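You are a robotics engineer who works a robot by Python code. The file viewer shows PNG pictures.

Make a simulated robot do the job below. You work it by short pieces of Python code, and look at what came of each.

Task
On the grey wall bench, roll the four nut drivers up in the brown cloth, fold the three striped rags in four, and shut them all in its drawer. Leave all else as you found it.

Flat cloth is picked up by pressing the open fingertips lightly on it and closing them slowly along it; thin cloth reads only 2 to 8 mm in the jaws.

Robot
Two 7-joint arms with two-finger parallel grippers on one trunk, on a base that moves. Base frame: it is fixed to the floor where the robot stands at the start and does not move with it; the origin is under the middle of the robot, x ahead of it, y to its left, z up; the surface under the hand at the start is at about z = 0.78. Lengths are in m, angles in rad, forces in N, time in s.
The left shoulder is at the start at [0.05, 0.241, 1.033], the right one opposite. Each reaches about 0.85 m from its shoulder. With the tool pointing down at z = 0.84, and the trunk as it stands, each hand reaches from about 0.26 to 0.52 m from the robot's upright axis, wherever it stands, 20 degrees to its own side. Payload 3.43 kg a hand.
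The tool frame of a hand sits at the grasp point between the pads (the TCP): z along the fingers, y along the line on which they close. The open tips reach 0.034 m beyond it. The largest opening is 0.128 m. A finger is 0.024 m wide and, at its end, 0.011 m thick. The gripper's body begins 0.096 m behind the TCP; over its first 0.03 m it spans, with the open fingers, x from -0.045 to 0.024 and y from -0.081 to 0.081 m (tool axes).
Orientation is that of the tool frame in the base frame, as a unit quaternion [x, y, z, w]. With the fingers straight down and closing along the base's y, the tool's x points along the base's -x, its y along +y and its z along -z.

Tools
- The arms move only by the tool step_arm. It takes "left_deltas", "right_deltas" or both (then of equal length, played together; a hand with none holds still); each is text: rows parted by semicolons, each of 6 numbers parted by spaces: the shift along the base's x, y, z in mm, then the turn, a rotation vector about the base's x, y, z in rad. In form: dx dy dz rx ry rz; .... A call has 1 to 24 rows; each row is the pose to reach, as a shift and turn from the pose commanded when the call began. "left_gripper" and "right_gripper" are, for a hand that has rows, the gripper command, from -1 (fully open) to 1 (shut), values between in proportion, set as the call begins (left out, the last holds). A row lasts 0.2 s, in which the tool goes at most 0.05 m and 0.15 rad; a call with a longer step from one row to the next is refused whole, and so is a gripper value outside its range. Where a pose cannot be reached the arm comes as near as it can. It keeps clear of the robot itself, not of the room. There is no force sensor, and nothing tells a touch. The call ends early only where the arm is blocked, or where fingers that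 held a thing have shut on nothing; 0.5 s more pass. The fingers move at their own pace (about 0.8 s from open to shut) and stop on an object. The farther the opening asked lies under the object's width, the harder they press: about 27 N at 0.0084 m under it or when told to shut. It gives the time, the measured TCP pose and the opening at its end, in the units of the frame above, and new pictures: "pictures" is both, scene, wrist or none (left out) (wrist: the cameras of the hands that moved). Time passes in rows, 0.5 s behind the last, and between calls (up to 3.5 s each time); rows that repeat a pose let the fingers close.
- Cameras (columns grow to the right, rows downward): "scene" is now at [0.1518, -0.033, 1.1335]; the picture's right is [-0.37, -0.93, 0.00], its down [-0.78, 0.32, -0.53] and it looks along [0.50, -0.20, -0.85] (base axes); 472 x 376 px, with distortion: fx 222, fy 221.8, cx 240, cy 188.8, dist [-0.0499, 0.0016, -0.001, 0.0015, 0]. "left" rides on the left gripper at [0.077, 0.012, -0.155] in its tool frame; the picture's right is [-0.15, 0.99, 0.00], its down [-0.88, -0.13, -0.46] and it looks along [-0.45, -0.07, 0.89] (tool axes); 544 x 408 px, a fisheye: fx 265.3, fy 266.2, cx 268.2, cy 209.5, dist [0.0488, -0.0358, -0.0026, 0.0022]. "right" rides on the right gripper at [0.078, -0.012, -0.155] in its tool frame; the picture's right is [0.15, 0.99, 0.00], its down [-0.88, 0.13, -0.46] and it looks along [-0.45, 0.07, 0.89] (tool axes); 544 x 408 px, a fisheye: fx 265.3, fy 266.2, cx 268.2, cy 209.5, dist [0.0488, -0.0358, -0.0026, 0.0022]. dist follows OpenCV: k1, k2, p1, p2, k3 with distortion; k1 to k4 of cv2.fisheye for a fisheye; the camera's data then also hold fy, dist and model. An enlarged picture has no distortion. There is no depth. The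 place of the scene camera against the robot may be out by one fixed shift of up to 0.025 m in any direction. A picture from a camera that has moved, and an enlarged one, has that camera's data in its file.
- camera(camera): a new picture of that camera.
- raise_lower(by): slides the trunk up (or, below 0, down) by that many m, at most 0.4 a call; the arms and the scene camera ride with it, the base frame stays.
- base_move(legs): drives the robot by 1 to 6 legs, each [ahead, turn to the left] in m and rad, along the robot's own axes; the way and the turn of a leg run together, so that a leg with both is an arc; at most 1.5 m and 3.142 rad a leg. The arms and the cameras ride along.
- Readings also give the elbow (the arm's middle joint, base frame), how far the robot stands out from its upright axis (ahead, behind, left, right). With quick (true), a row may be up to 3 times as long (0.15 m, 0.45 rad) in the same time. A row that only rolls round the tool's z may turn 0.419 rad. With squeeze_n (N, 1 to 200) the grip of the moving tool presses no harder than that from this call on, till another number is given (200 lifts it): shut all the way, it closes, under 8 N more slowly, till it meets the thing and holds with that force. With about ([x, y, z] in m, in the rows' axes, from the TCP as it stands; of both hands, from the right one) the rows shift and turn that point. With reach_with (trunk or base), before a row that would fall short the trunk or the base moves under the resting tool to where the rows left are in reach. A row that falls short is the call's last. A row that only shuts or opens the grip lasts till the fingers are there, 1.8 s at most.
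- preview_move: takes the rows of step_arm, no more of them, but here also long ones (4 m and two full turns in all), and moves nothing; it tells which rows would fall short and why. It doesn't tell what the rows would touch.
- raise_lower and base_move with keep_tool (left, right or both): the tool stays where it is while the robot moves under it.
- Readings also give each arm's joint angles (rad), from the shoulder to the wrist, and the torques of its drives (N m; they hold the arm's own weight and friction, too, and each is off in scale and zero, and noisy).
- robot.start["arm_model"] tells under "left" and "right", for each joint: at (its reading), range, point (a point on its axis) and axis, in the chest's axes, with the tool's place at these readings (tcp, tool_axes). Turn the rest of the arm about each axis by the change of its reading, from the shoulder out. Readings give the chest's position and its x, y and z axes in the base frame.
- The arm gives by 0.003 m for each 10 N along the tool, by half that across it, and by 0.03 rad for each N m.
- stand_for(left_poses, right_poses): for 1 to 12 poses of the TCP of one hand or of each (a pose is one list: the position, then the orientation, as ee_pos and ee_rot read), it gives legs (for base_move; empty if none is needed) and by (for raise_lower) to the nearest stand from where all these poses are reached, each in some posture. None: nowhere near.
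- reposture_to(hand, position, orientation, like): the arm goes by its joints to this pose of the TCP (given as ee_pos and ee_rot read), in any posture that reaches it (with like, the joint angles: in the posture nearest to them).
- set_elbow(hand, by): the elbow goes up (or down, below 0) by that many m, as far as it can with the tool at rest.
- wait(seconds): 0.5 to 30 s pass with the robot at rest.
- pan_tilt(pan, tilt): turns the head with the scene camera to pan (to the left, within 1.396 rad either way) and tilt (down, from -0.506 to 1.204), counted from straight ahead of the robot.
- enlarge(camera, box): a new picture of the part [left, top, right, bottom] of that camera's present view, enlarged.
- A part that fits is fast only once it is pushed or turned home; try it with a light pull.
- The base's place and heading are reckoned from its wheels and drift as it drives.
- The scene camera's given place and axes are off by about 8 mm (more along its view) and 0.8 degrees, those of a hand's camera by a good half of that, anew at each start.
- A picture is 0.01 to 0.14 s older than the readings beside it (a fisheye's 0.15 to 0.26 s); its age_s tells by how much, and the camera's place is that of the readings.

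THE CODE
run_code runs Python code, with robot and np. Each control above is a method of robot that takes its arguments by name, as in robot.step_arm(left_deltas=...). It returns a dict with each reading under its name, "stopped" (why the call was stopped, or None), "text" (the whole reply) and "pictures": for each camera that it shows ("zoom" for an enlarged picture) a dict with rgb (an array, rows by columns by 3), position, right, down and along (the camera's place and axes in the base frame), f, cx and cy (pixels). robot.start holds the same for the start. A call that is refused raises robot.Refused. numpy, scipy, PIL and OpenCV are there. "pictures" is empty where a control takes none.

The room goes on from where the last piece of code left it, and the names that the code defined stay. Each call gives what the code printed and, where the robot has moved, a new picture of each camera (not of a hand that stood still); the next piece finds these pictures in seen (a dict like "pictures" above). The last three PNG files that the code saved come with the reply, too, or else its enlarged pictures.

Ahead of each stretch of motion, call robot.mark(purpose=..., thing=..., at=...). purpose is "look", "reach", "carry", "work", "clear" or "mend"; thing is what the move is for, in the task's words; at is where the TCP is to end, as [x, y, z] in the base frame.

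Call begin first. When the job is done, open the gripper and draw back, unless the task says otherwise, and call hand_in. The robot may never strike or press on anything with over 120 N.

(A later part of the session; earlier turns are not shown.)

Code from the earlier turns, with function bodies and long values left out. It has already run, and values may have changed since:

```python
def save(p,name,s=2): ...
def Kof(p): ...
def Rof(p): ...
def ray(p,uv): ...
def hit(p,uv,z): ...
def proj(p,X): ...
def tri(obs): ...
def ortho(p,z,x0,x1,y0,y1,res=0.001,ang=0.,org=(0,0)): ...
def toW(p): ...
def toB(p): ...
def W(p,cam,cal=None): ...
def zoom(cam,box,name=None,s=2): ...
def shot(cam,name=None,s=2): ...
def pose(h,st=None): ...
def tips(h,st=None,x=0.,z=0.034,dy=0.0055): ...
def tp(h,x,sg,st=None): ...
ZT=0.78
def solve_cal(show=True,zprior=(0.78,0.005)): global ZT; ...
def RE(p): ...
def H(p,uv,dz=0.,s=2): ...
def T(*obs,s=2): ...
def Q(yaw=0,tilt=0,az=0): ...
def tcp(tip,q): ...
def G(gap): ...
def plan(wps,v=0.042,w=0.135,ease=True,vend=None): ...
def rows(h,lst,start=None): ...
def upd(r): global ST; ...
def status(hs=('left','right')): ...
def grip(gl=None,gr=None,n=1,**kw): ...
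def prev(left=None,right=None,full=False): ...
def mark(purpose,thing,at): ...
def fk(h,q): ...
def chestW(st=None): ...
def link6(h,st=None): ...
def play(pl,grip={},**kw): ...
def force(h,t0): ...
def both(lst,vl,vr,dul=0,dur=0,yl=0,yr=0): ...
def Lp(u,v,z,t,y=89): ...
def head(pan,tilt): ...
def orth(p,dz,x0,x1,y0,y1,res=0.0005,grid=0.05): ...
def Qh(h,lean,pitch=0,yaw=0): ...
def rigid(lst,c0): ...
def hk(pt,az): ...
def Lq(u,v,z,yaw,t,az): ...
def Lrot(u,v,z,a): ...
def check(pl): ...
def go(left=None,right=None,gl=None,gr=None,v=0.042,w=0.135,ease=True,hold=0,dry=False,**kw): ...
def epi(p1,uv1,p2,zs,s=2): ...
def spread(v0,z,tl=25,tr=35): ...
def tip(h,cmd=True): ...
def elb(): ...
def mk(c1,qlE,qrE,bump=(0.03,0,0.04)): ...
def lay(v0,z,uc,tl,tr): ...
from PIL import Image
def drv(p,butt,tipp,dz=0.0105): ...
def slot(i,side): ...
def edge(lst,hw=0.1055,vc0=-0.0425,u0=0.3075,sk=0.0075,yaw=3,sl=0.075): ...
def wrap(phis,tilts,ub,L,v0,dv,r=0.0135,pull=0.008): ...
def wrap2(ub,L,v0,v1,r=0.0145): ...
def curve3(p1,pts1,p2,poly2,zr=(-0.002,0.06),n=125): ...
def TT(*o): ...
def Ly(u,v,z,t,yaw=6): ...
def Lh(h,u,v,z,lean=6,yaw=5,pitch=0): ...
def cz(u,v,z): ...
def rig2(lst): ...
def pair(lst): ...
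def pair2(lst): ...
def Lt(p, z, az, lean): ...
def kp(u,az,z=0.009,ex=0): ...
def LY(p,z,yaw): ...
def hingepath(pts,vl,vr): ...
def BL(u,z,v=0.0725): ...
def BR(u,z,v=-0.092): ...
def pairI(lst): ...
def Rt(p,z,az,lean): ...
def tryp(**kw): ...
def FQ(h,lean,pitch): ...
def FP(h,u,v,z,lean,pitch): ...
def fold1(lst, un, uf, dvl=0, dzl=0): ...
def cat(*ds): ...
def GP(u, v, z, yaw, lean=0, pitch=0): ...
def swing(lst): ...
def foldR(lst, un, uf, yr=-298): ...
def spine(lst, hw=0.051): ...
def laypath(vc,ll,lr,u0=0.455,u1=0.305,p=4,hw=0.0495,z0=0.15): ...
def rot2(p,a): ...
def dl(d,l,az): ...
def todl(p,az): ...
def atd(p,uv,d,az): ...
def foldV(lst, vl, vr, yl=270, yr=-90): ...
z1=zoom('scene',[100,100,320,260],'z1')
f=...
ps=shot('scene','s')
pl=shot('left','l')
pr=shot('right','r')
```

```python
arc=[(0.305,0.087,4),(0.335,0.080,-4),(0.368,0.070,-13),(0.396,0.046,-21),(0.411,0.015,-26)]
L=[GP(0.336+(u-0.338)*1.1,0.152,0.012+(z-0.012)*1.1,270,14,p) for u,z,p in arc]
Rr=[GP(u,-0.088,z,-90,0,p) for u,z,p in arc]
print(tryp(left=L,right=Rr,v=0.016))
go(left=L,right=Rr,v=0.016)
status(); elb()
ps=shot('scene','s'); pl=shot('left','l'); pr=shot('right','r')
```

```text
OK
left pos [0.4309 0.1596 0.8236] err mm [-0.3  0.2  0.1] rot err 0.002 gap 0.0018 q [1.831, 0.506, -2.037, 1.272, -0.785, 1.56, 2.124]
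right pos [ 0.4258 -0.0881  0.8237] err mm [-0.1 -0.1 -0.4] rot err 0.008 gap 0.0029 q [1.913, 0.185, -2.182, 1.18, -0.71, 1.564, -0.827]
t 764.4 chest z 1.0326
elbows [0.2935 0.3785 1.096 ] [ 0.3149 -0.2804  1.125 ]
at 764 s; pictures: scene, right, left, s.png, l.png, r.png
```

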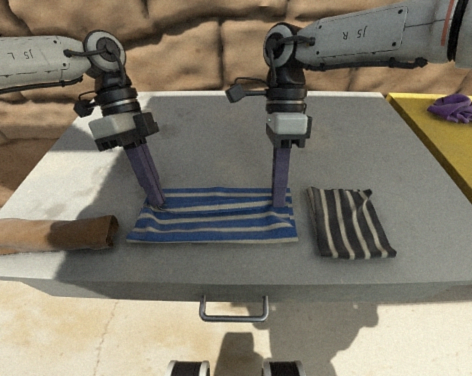

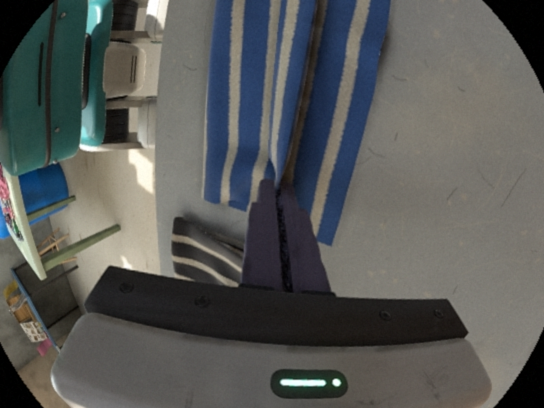

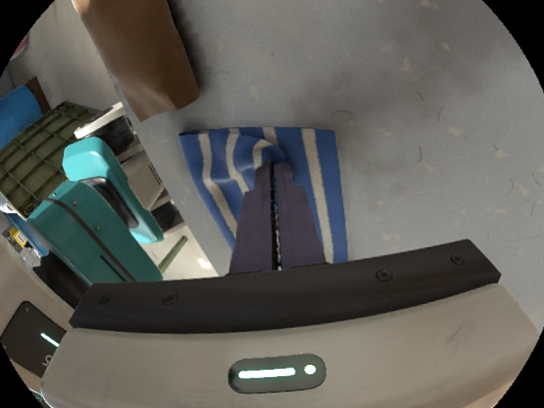

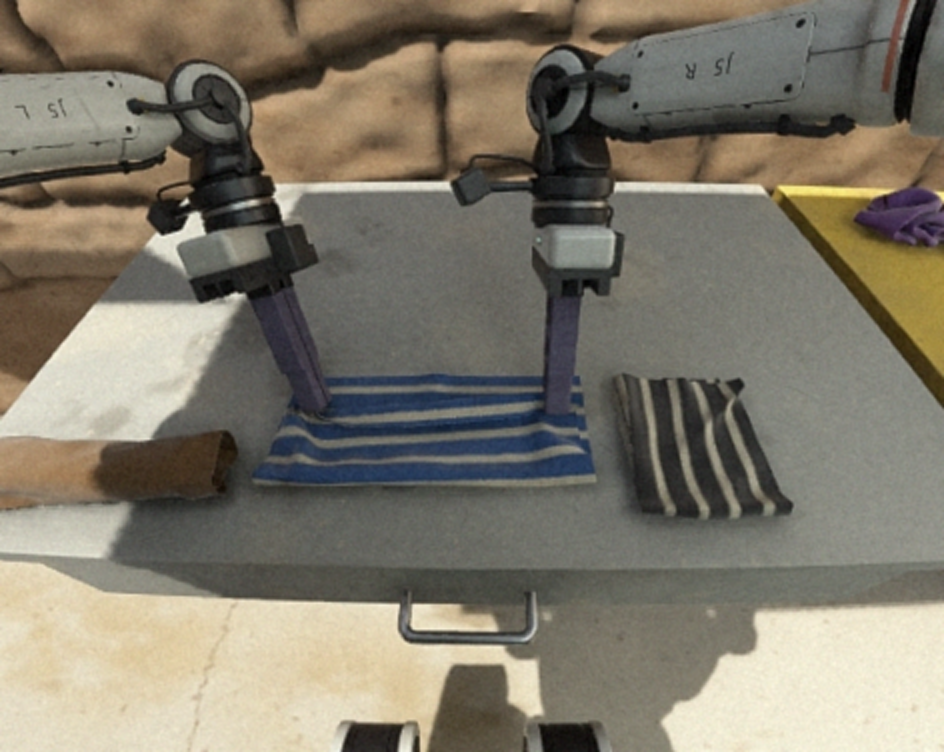

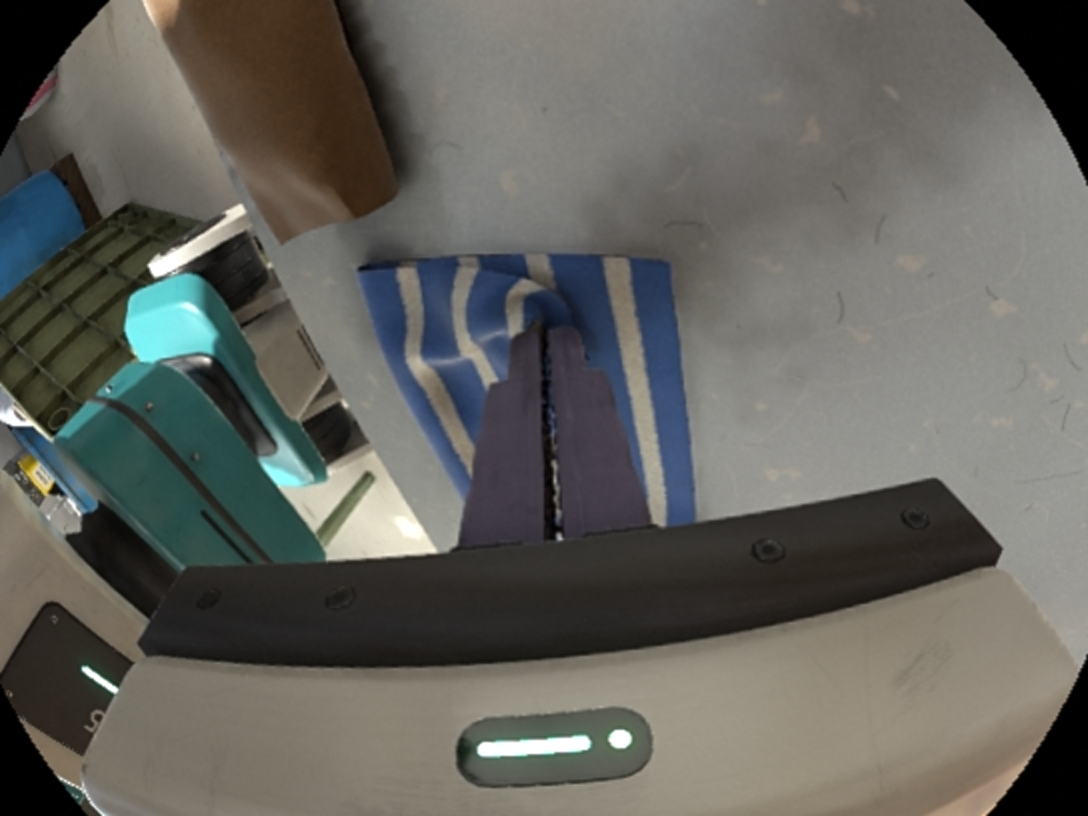

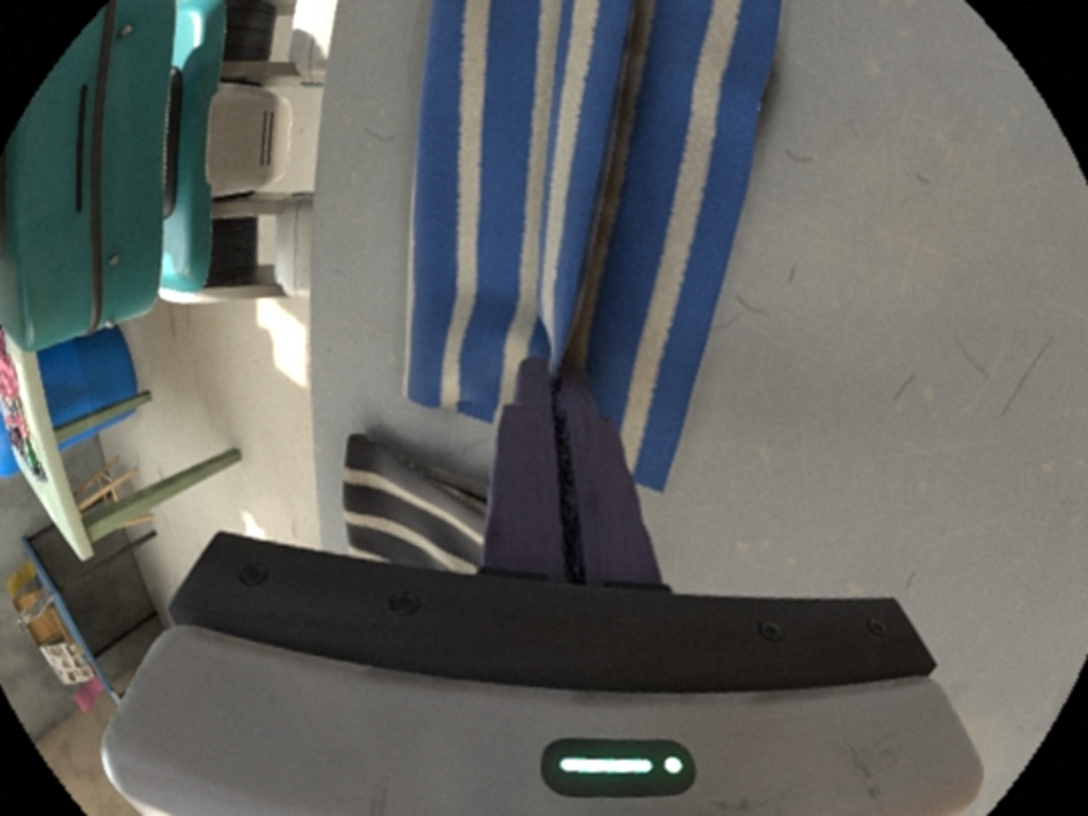

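```python
mark('clear','blue striped rag',(0.49,0.03,ZT+0.09))
sw=[(0.020,0.016,-22),(0.045,0.013,-12),(0.07,0.012,-6),(0.085,0.05,-3)]
L=[GP(0.416+du,0.152+du*0.15,z+0.001,270,12,p) for du,z,p in sw]
Rr=[GP(0.411+du,-0.088-du*0.1,z,-90,0,p) for du,z,p in sw]
print(tryp(left=L,right=Rr,v=0.012))
grip(gl=0.016,gr=0.016,n=3)
go(left=L,right=Rr,v=[0.009,0.011,0.012,0.02])
status()
ps=shot('scene','s'); z1=zoom('scene',[115,160,310,270],'z1')
```

```text
OK
left pos [0.5032 0.1725 0.8629] err mm [0.4 0.6 0.1] rot err 0.005 gap 0.0158 q [1.974, 0.567, -2.033, 1.358, -0.984, 1.34, 2.21]
right pos [ 0.4974 -0.0971  0.8624] err mm [-0.3 -0.6 -0.1] rot err 0.006 gap 0.0158 q [2.044, 0.25, -2.145, 1.274, -0.944, 1.365, -0.763]
t 768.0 chest z 1.0314
at 768 s; pictures: scene, right, left, s.png, z1.png
```

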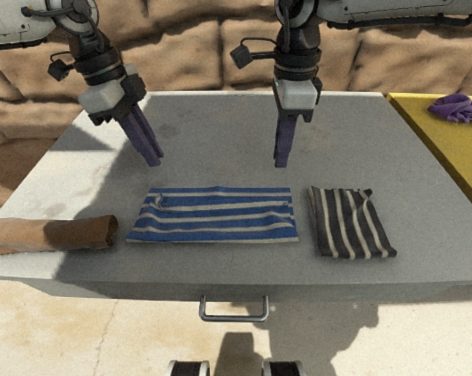

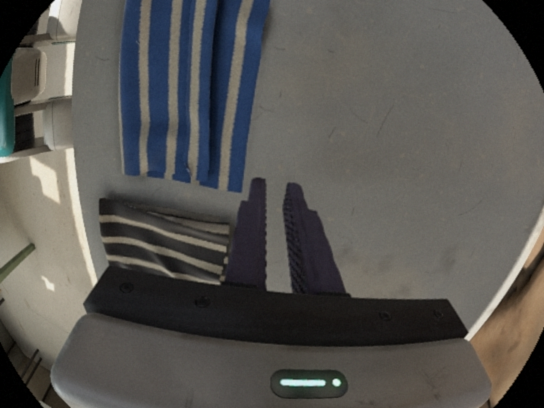

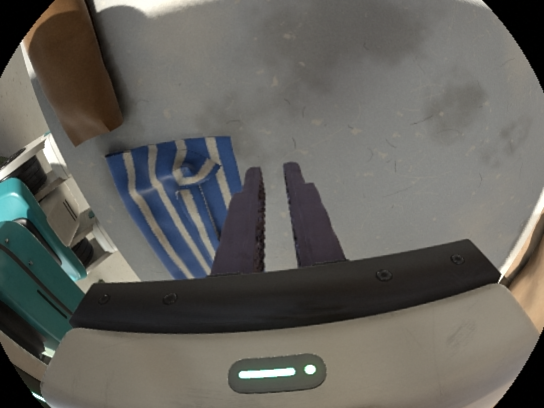

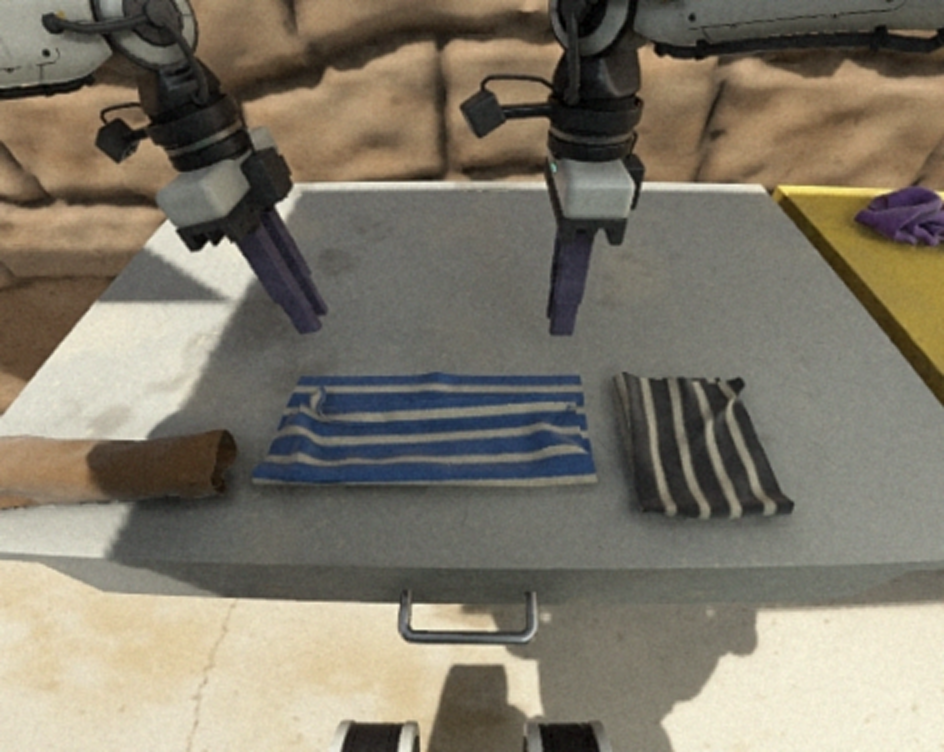

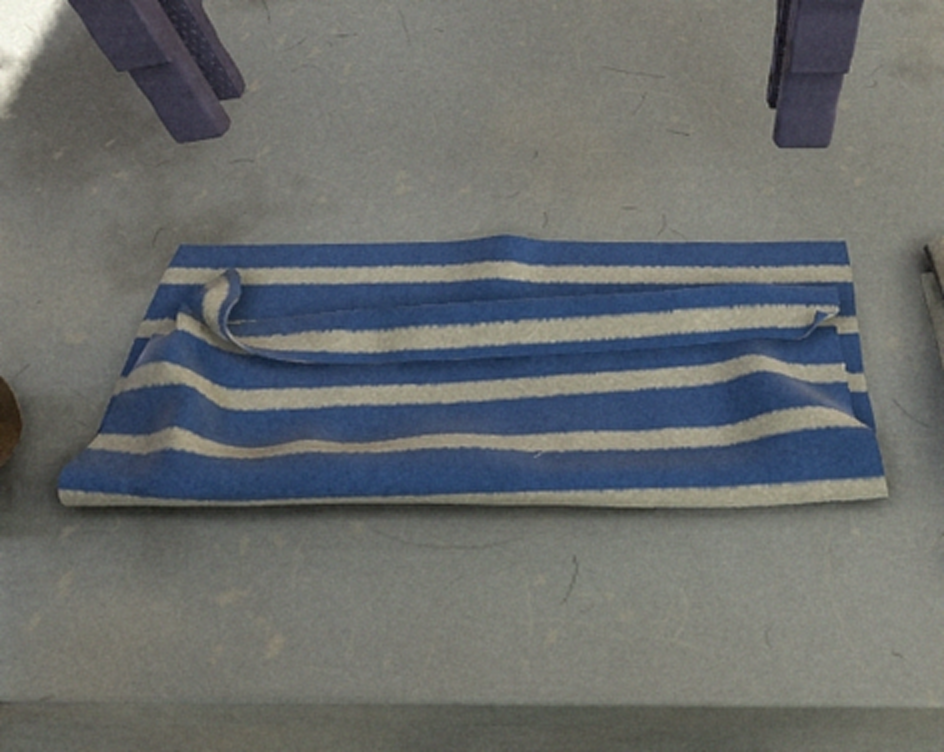

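```python
zl=zoom('left',[130,120,260,250],'zl'); zr=zoom('right',[130,80,260,210],'zr'); z2=zoom('scene',[130,178,210,238],'z2')
```

```text
at 768 s; pictures: zl.png, zr.png, z2.png
```

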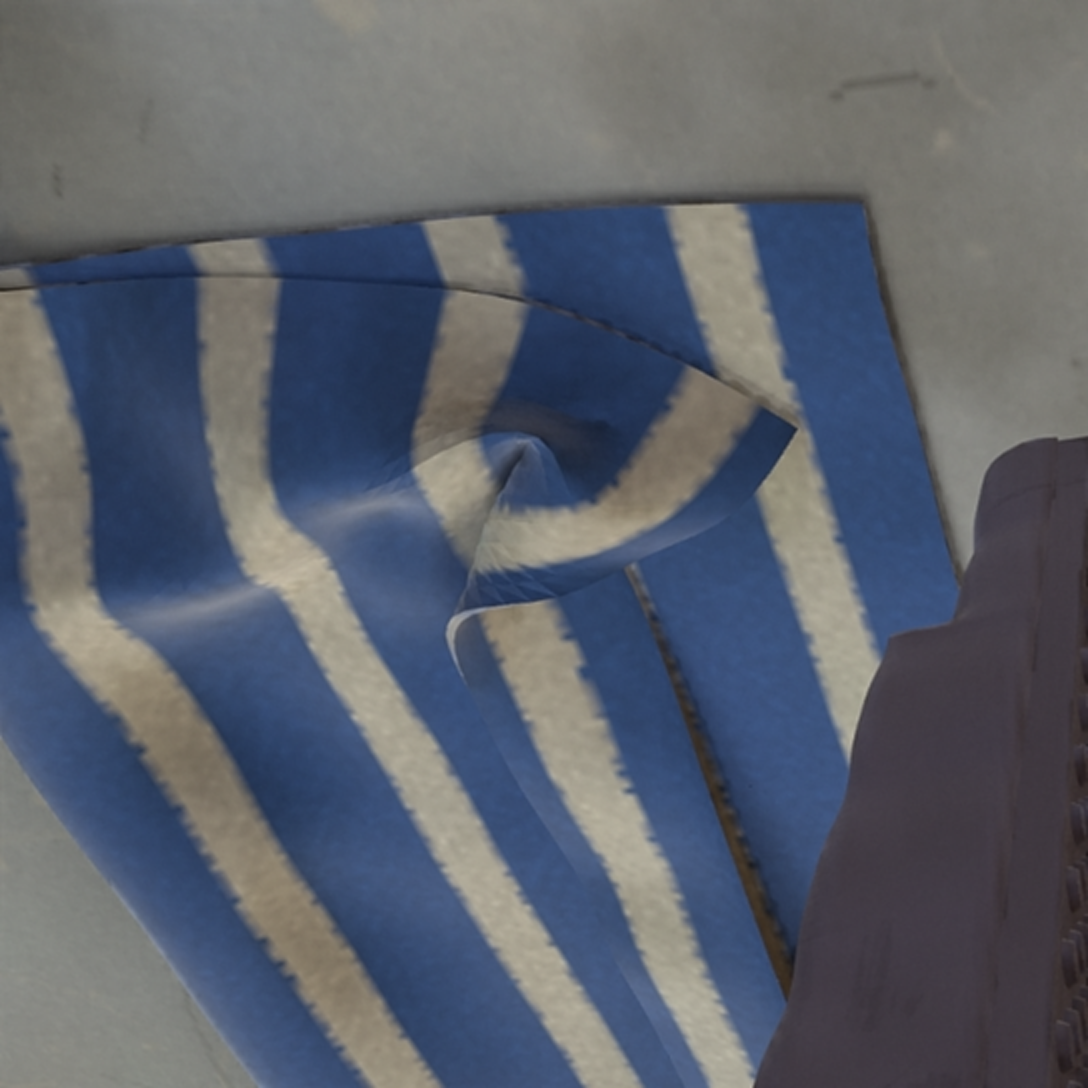

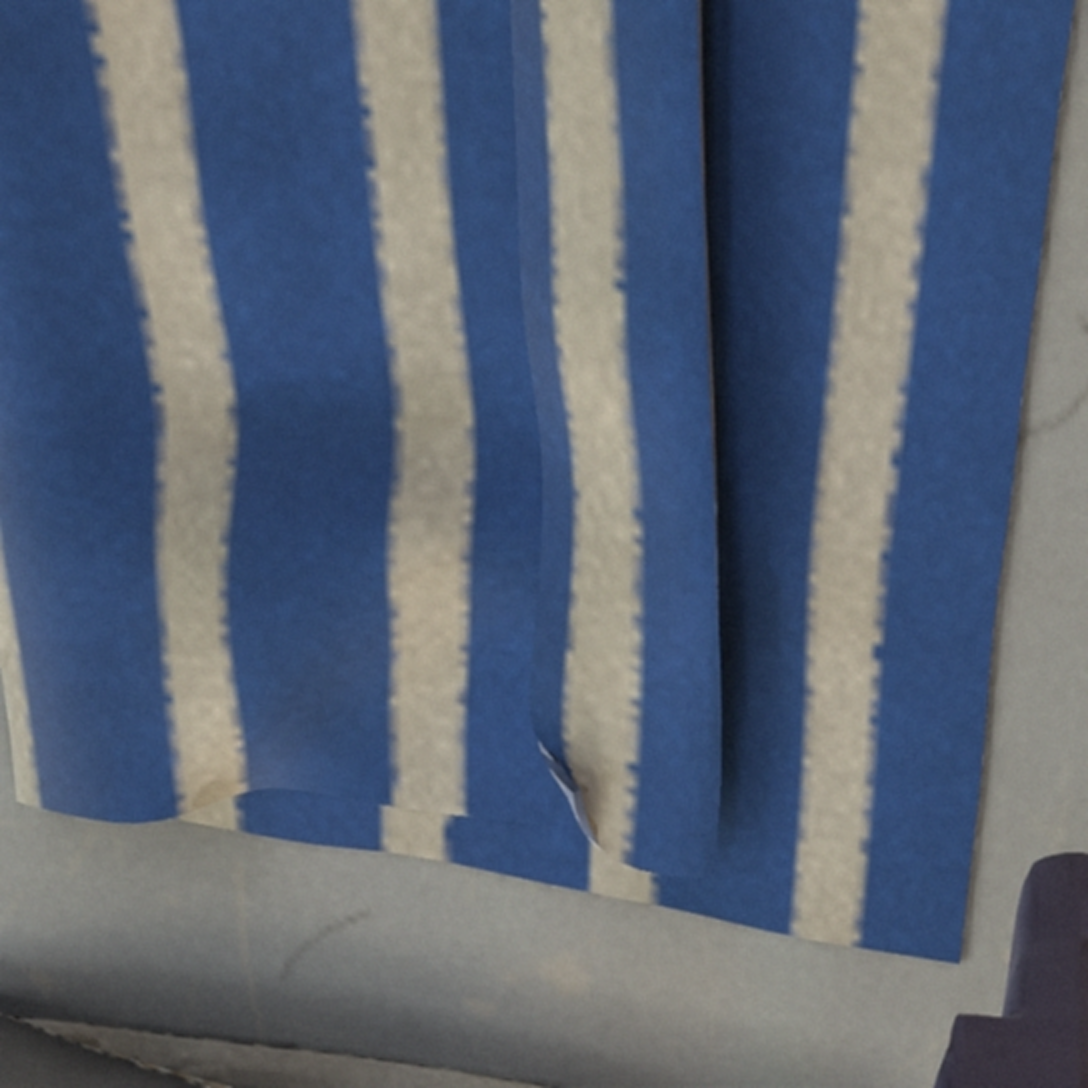

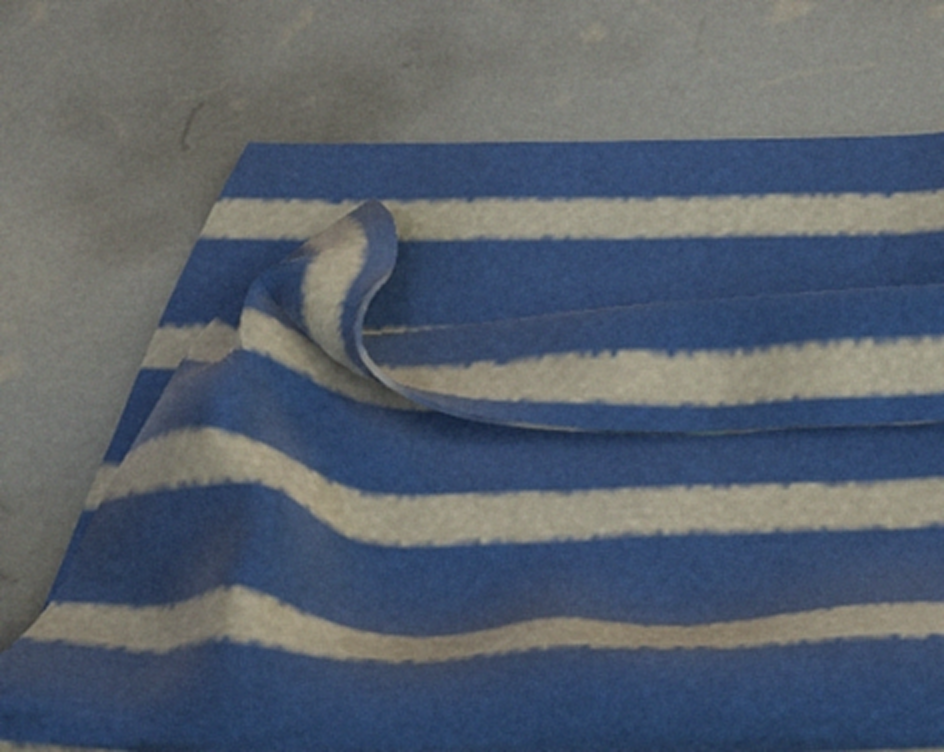

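```python
print(TT((z2,(400,393)),(zl,(462,675))))
curve3(z2,[(450,413),(500,424),(560,430)],zl,[(462,675),(520,790),(590,900),(680,1085)],zr=(0,0.03))
curve3(z1,[(720,344),(760,341),(800,339)],zr,[(513,0),(520,250),(540,450),(535,700),(543,745)],zr=(0,0.03))
print('crease');curve3(z1,[(720,287),(780,287)],zr,[(700,0),(715,400),(722,700),(715,850)],zr=(0,0.03))
for z in (0.006,0.012): print([np.round(H(z1,uv,z)[0][:2],4) for uv in ((330,364),(450,360),(600,350),(750,342))],[np.round(H(z1,uv,z)[0][:2],4) for uv in ((330,316),(450,302),(600,292),(750,287))])
```

```text
(array([0.3978, 0.1361, 0.0172]), array([1.6, 1.6]))
(450, 413) [0.3959 0.1299 0.0123] px 0.8 sens 8.9 px/mm
(500, 424) [0.395  0.1217 0.0104] px 0.3 sens 8.5 px/mm
(560, 430) [0.3945 0.1117 0.0092] px 0.9 sens 8.4 px/mm
(720, 344) [ 0.4072 -0.0593  0.0039] px 2.1 sens 9.0 px/mm
(760, 341) [ 0.4078 -0.0762  0.0051] px 3.1 sens 8.8 px/mm
(800, 339) [ 0.4079 -0.0929  0.0063] px 1.0 sens 8.6 px/mm
crease
(720, 287) [ 0.4317 -0.0604  0.0119] px 3.7 sens 8.6 px/mm
(780, 287) [ 0.4331 -0.0868  0.0099] px 2.3 sens 8.3 px/mm
[array([0.3961, 0.1038]), array([0.398 , 0.0541]), array([ 0.4028, -0.0085]), array([ 0.4066, -0.0717])] [array([0.4211, 0.1081]), array([0.4285, 0.0571]), array([ 0.4338, -0.0083]), array([ 0.4363, -0.0744])]
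[array([0.392 , 0.1019]), array([0.3938, 0.0529]), array([ 0.3986, -0.0086]), array([ 0.4023, -0.0708])] [array([0.4166, 0.1061]), array([0.4239, 0.0559]), array([ 0.429 , -0.0084]), array([ 0.4315, -0.0734])]
at 768 s; pictures: none, as the robot has not moved
```

```python
mark('work','blue striped rag',(0.495,0.0,ZT+0.04))
L=[GP(0.44,0.11,0.035,270,4,0),GP(0.411,0.092,0.018,270,3,0),GP(0.411,0.092,0.0058,270,3,0)]
Rr=[GP(0.45,-0.085,0.035,-90,-2,0),GP(0.423,-0.08,0.018,-90,-2,0),GP(0.423,-0.08,0.0056,-90,-2,0)]
L2=[GP(0.495,0.092,0.0058,270,3,0),GP(0.51,0.095,0.04,270,4,0)];R2=[GP(0.50,-0.08,0.0056,-90,-2,0),GP(0.515,-0.085,0.04,-90,-2,0)]
print(tryp(left=L+L2,right=Rr+R2,v=0.03))
go(left=L,right=Rr,gl=0.05,gr=0.05,v=[0.025,0.018,0.008])
status()
zl=zoom('left',[170,80,370,280],'zl'); zr=zoom('right',[170,80,370,280],'zr')
```

```text
OK
left pos [0.4115 0.0944 0.8178] err mm [ 0.5  0.6 -0.5] rot err 0.004 gap 0.0497 q [2.07, 0.421, -2.129, 1.78, -1.138, 1.129, 2.707]
right pos [ 0.4237 -0.0811  0.818 ] err mm [ 0.7  0.1 -0.2] rot err 0.006 gap 0.0497 q [2.108, 0.333, -2.199, 1.709, -1.052, 1.096, -0.482]
t 770.1 chest z 1.0322
at 770 s; pictures: scene, right, left, zl.png, zr.png
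```

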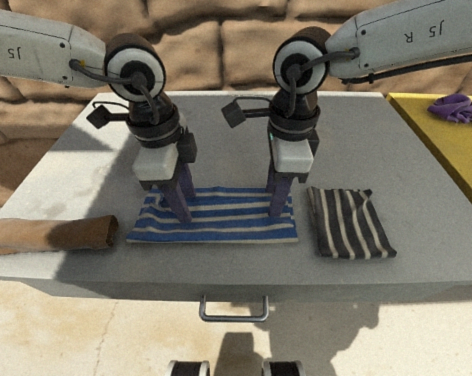

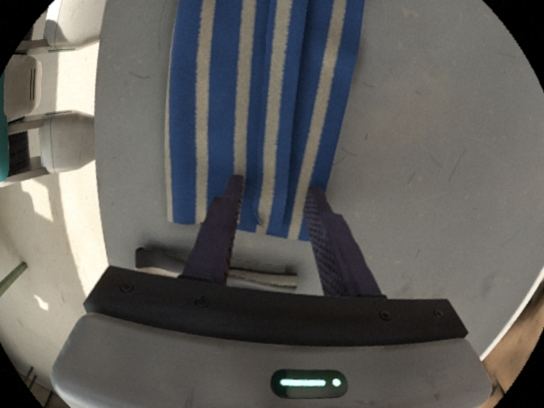

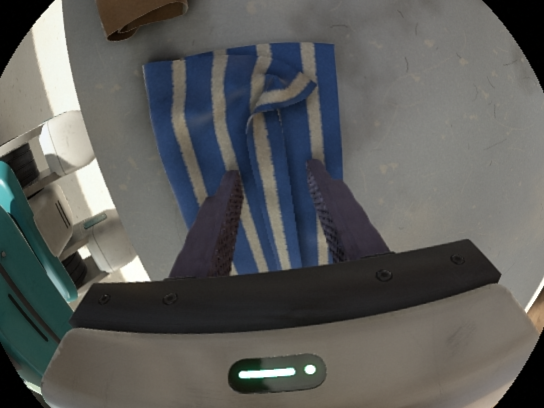

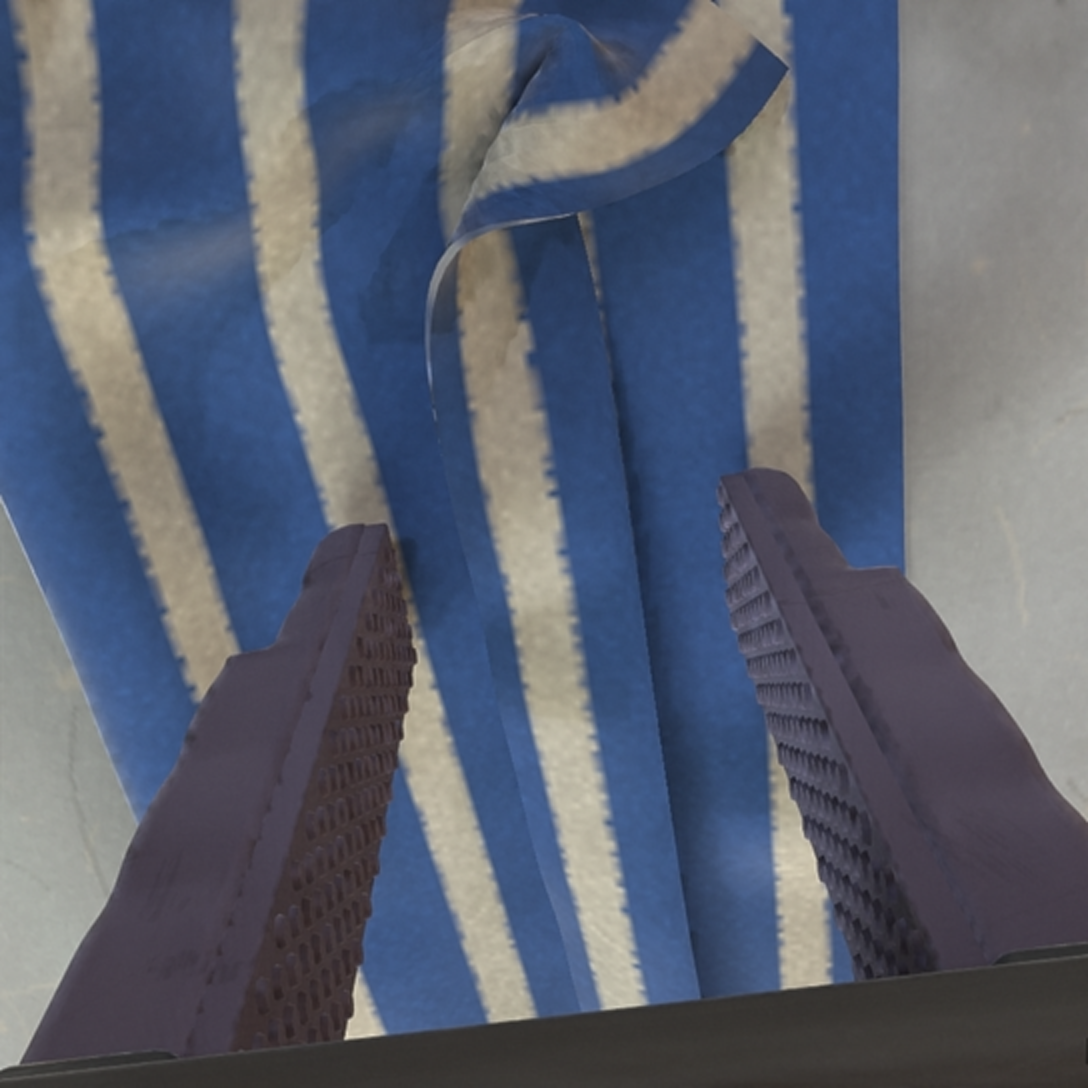

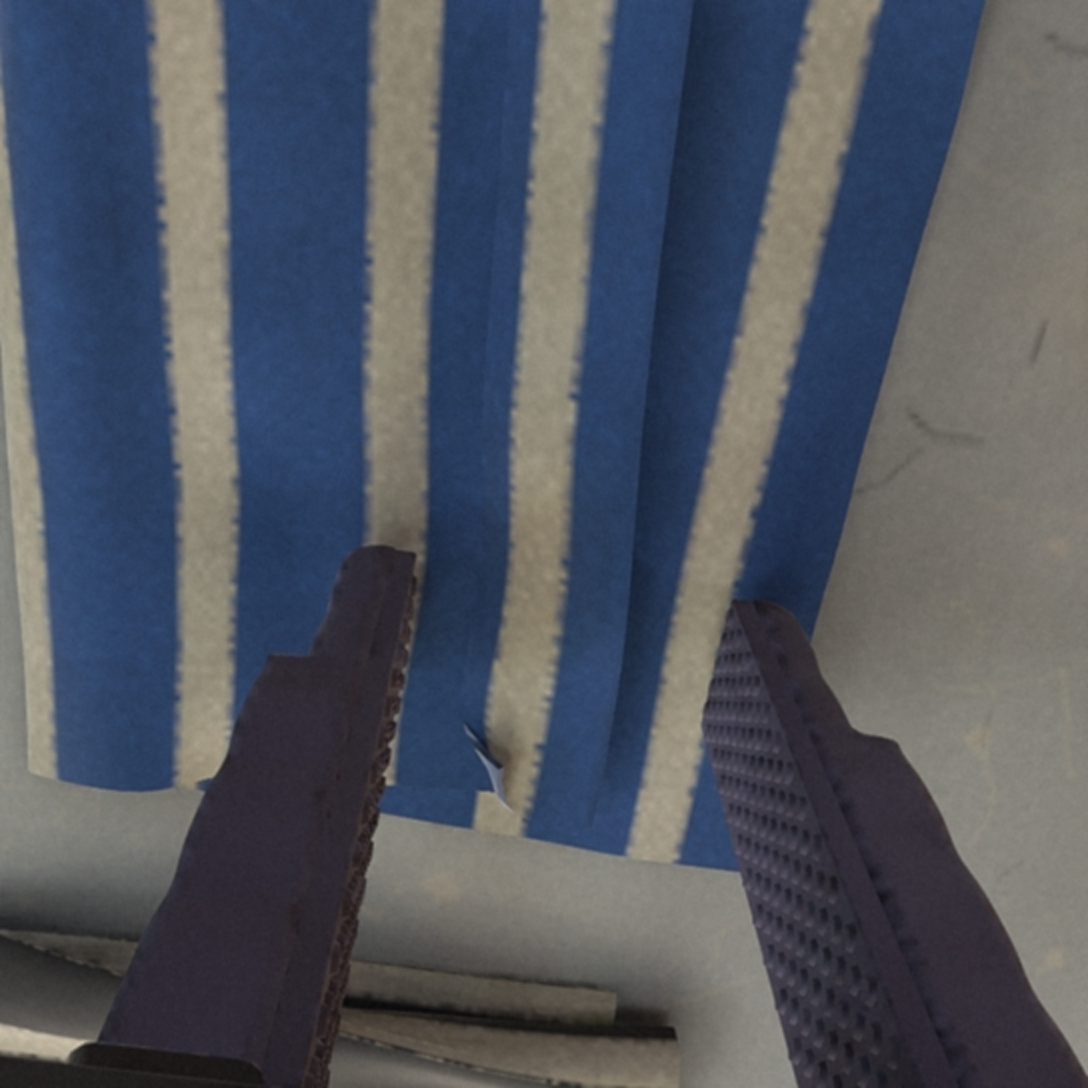

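```python
go(left=L2,right=R2,v=[0.009,0.02])
status()
ps=shot('scene','s'); z1=zoom('scene',[115,160,310,270],'z1')
```

```text
left pos [0.5103 0.098  0.852 ] err mm [ 0.3  0.7 -0.5] rot err 0.003 gap 0.0497 q [1.976, 0.312, -2.059, 1.302, -1.047, 1.307, 2.398]
right pos [ 0.5149 -0.0865  0.8526] err mm [-0.1 -0.4  0. ] rot err 0.006 gap 0.0497 q [2.014, 0.236, -2.145, 1.248, -0.97, 1.295, -0.766]
t 773.2 chest z 1.0327
at 773 s; pictures: scene, right, left, s.png, z1.png
```

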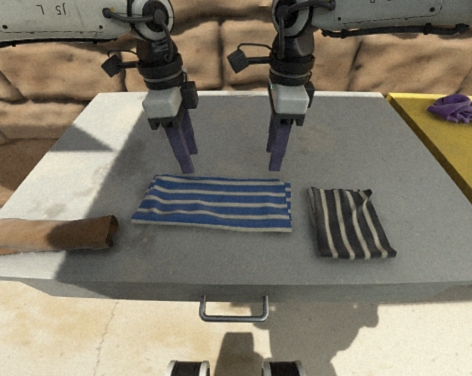

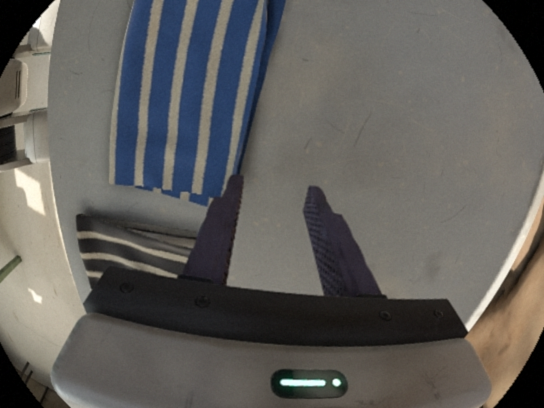

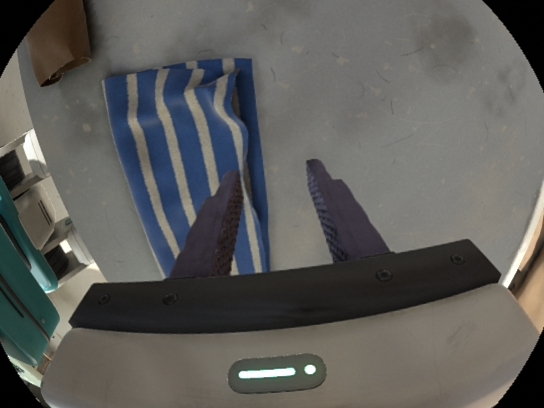

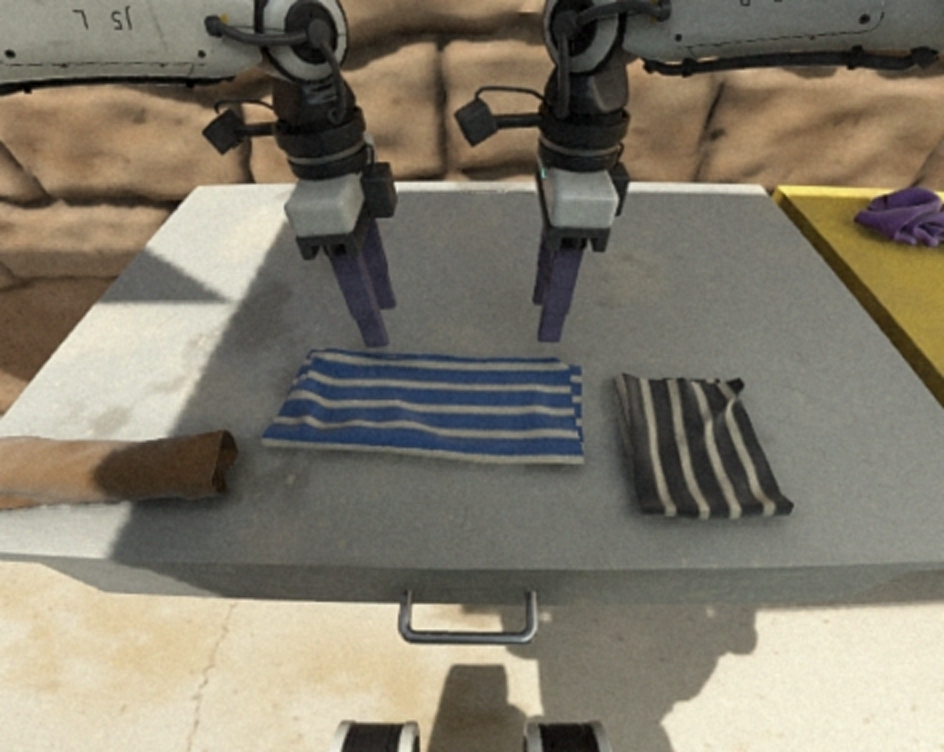

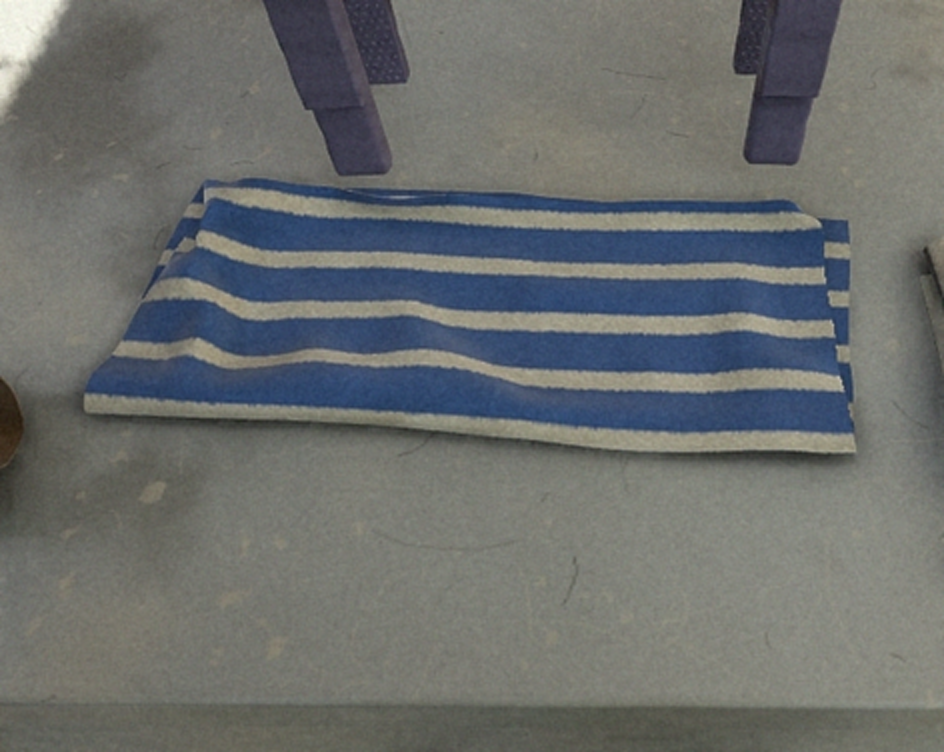

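```python
im=orth(z1,0.004,0.32,0.54,-0.15,0.23,0.0004,0.02); Image.fromarray(im).save('o.png')
zl=zoom('left',[150,30,350,290],'zl'); zr=zoom('right',[100,20,320,240],'zr')
print([np.round(H(z1,uv,z)[0][:2],4) for uv,z in (((85,408),0.006),((857,450),0.004),((848,220),0.002),((206,181),0.003))])
```

```text
[array([0.376 , 0.1999]), array([ 0.3568, -0.1097]), array([ 0.4806, -0.1249]), array([0.507 , 0.1844])]
at 773 s; pictures: o.png, zl.png, zr.png
```

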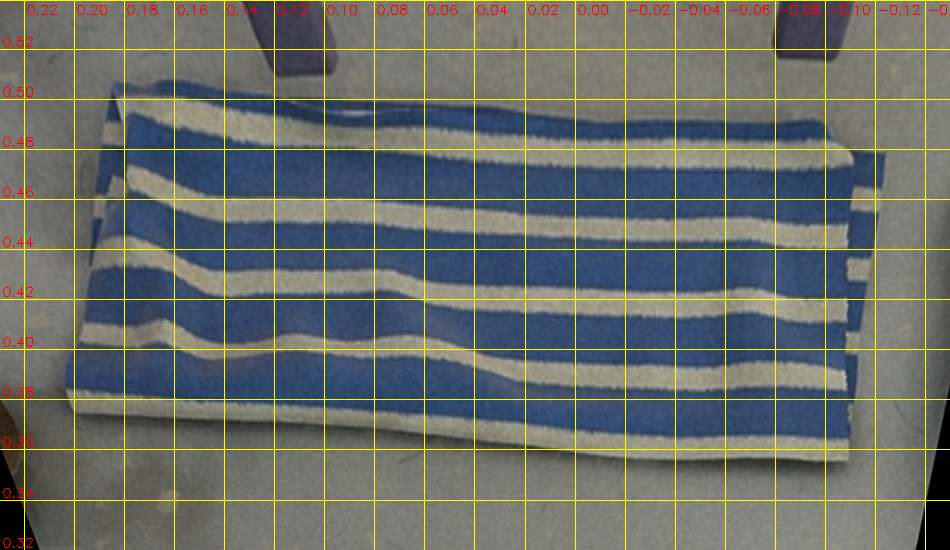

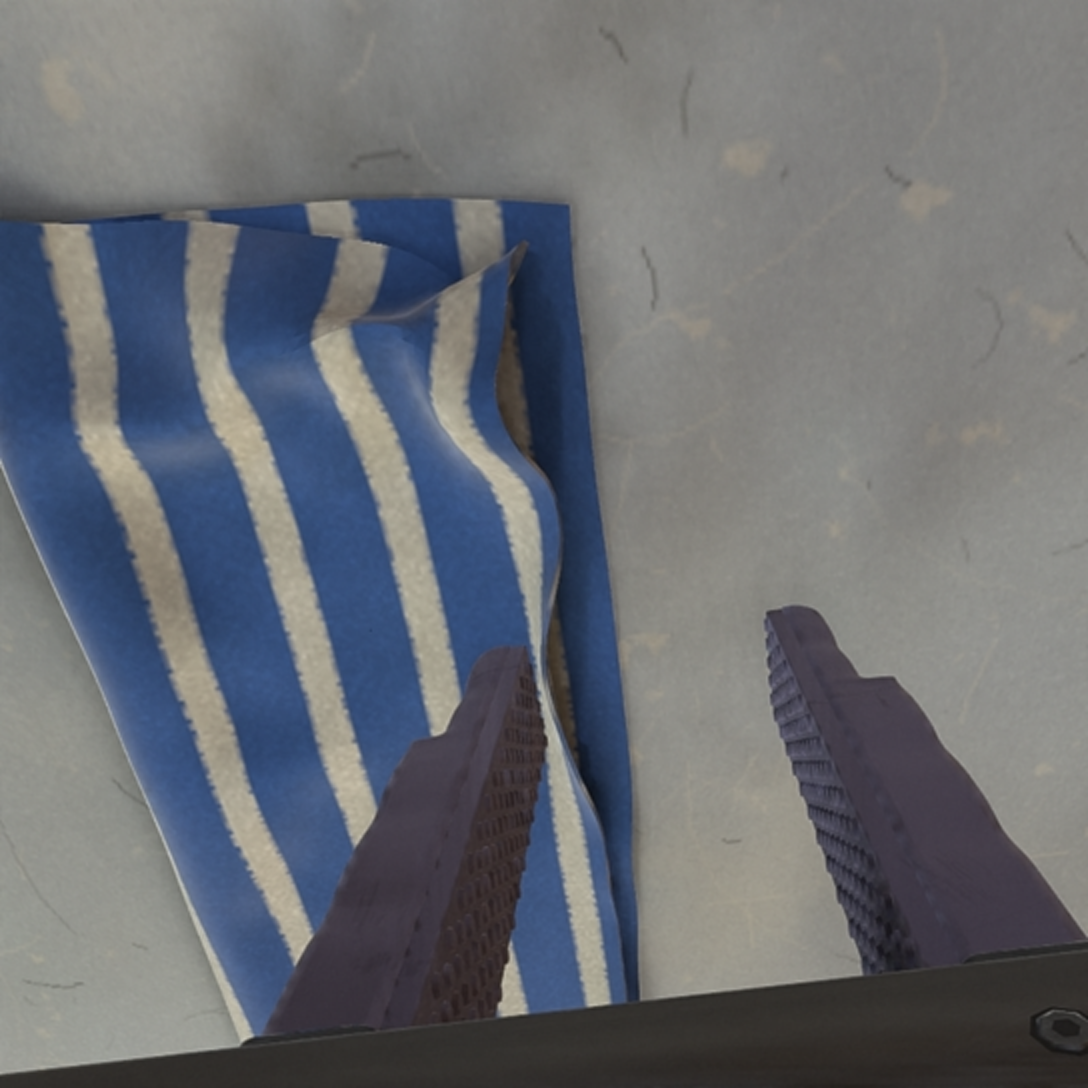

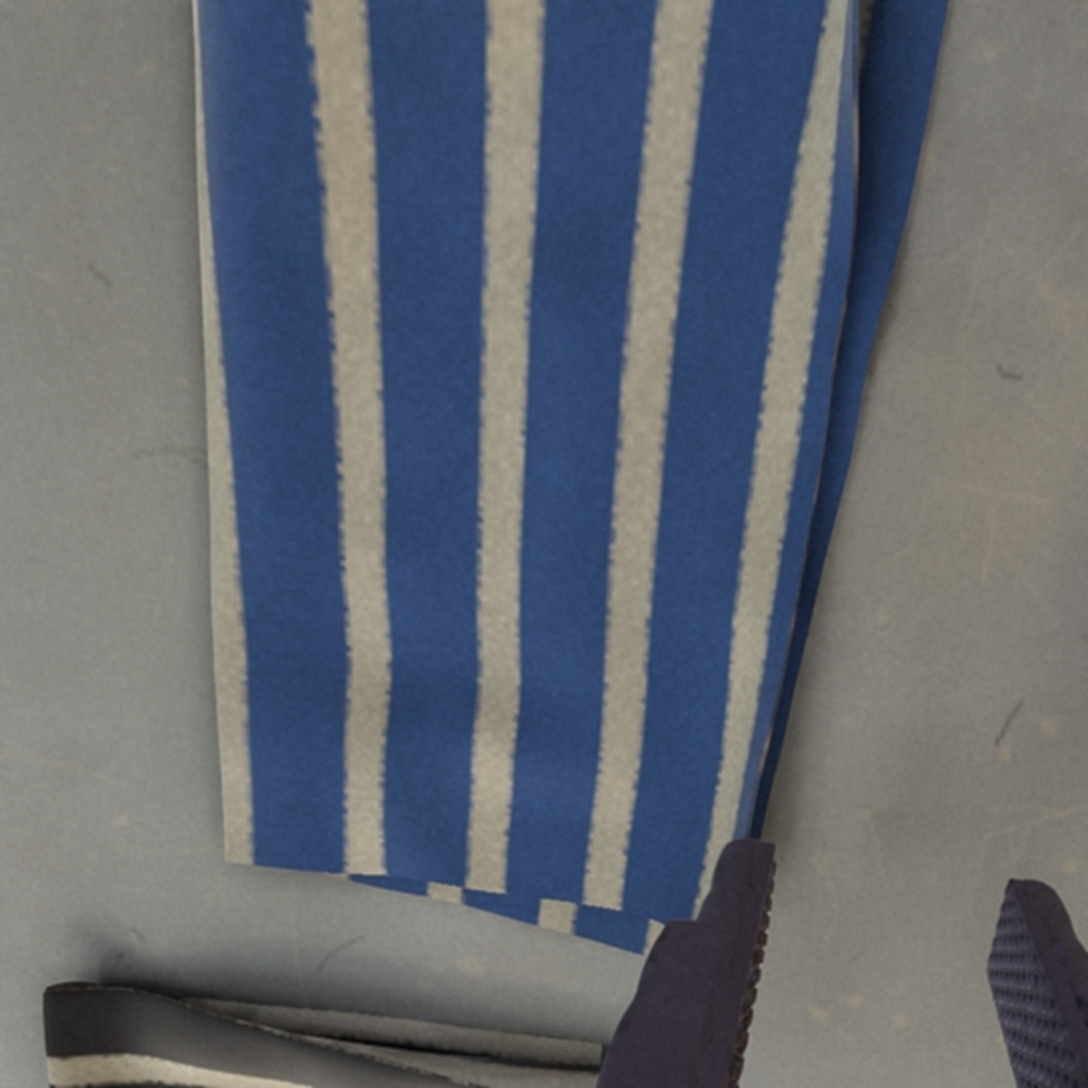

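```python
def spineU(lst,psi=0):
    # (uc,vc,z,lean,pitchL,pitchR,hw,psi): left far, right near; closing along v
    L=[];Rr=[]
    for e in lst:
        uc,vc,z,ln,pL,pR,hw=e[:7]; a=e[7] if len(e)>7 else psi
        ll,lr=(ln if isinstance(ln,tuple) else (ln,ln))
        o=rot2((hw,0),a)
        L.append(GP(uc+o[0],vc+o[1],z,180+a,ll,pL)); Rr.append(GP(uc-o[0],vc-o[1],z,a,lr,pR))
    return dict(left=L,right=Rr)
app=dict(left=[GP(0.51,0.085,0.06,220,2,-2)],right=[GP(0.41,-0.06,0.06,-35,-2,2)])
pin=spineU([(0.428,0.039,0.03,0,-3,3,0.048)],-5)
print(tryp(**cat(app,pin),v=0.04)[:200])
for ln in (-8,-15):
  lay=spineU([(0.428,0.039,0.165,0,0,6,0.048,-5),(0.37,0.225,0.16,ln,0,6,0.048,0),(0.36,0.165,0.10,ln,-2,4,0.048,0),(0.36,0.075,0.012,ln,-3,3,0.048,0)])
  print(tryp(**cat(app,pin,lay),v=0.06,w=0.2)[:250])
```

```text
OK
right hand would fall short: row 15, 16 (row 15: the arm would meet the robot's body; short by 0.05 m and 0.052 rad; another posture of the arm reaches the last pose; with reach_with the robot looks for a place from which the rows
OK
at 773 s; pictures: scene
```

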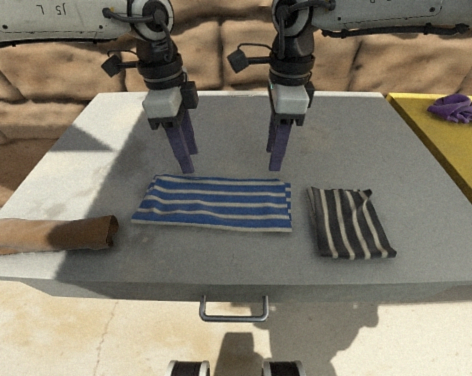

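```python
mark('reach','blue striped rag',(0.428,0.039,ZT+0.036))
go(**cat(app,pin),gl=0.044,gr=0.044,v=0.035)
status(); elb()
ps=shot('scene','s'); pl=shot('left','l'); pr=shot('right','r')
```

```text
left pos [0.4776 0.0351 0.8421] err mm [-0.   0.3 -0.4] rot err 0.004 gap 0.0436 q [1.861, 0.178, -1.874, 1.269, -1.175, 1.454, 0.93]
right pos [0.3784 0.0436 0.842 ] err mm [-0.   0.4 -0.5] rot err 0.004 gap 0.0436 q [2.025, 0.056, -1.922, 1.621, -1.162, 1.253, -1.625]
t 776.5 chest z 1.0315
elbows [0.3178 0.2792 1.114 ] [ 0.3034 -0.2375  1.162 ]
at 776 s; pictures: scene, right, left, s.png, l.png, r.png
```

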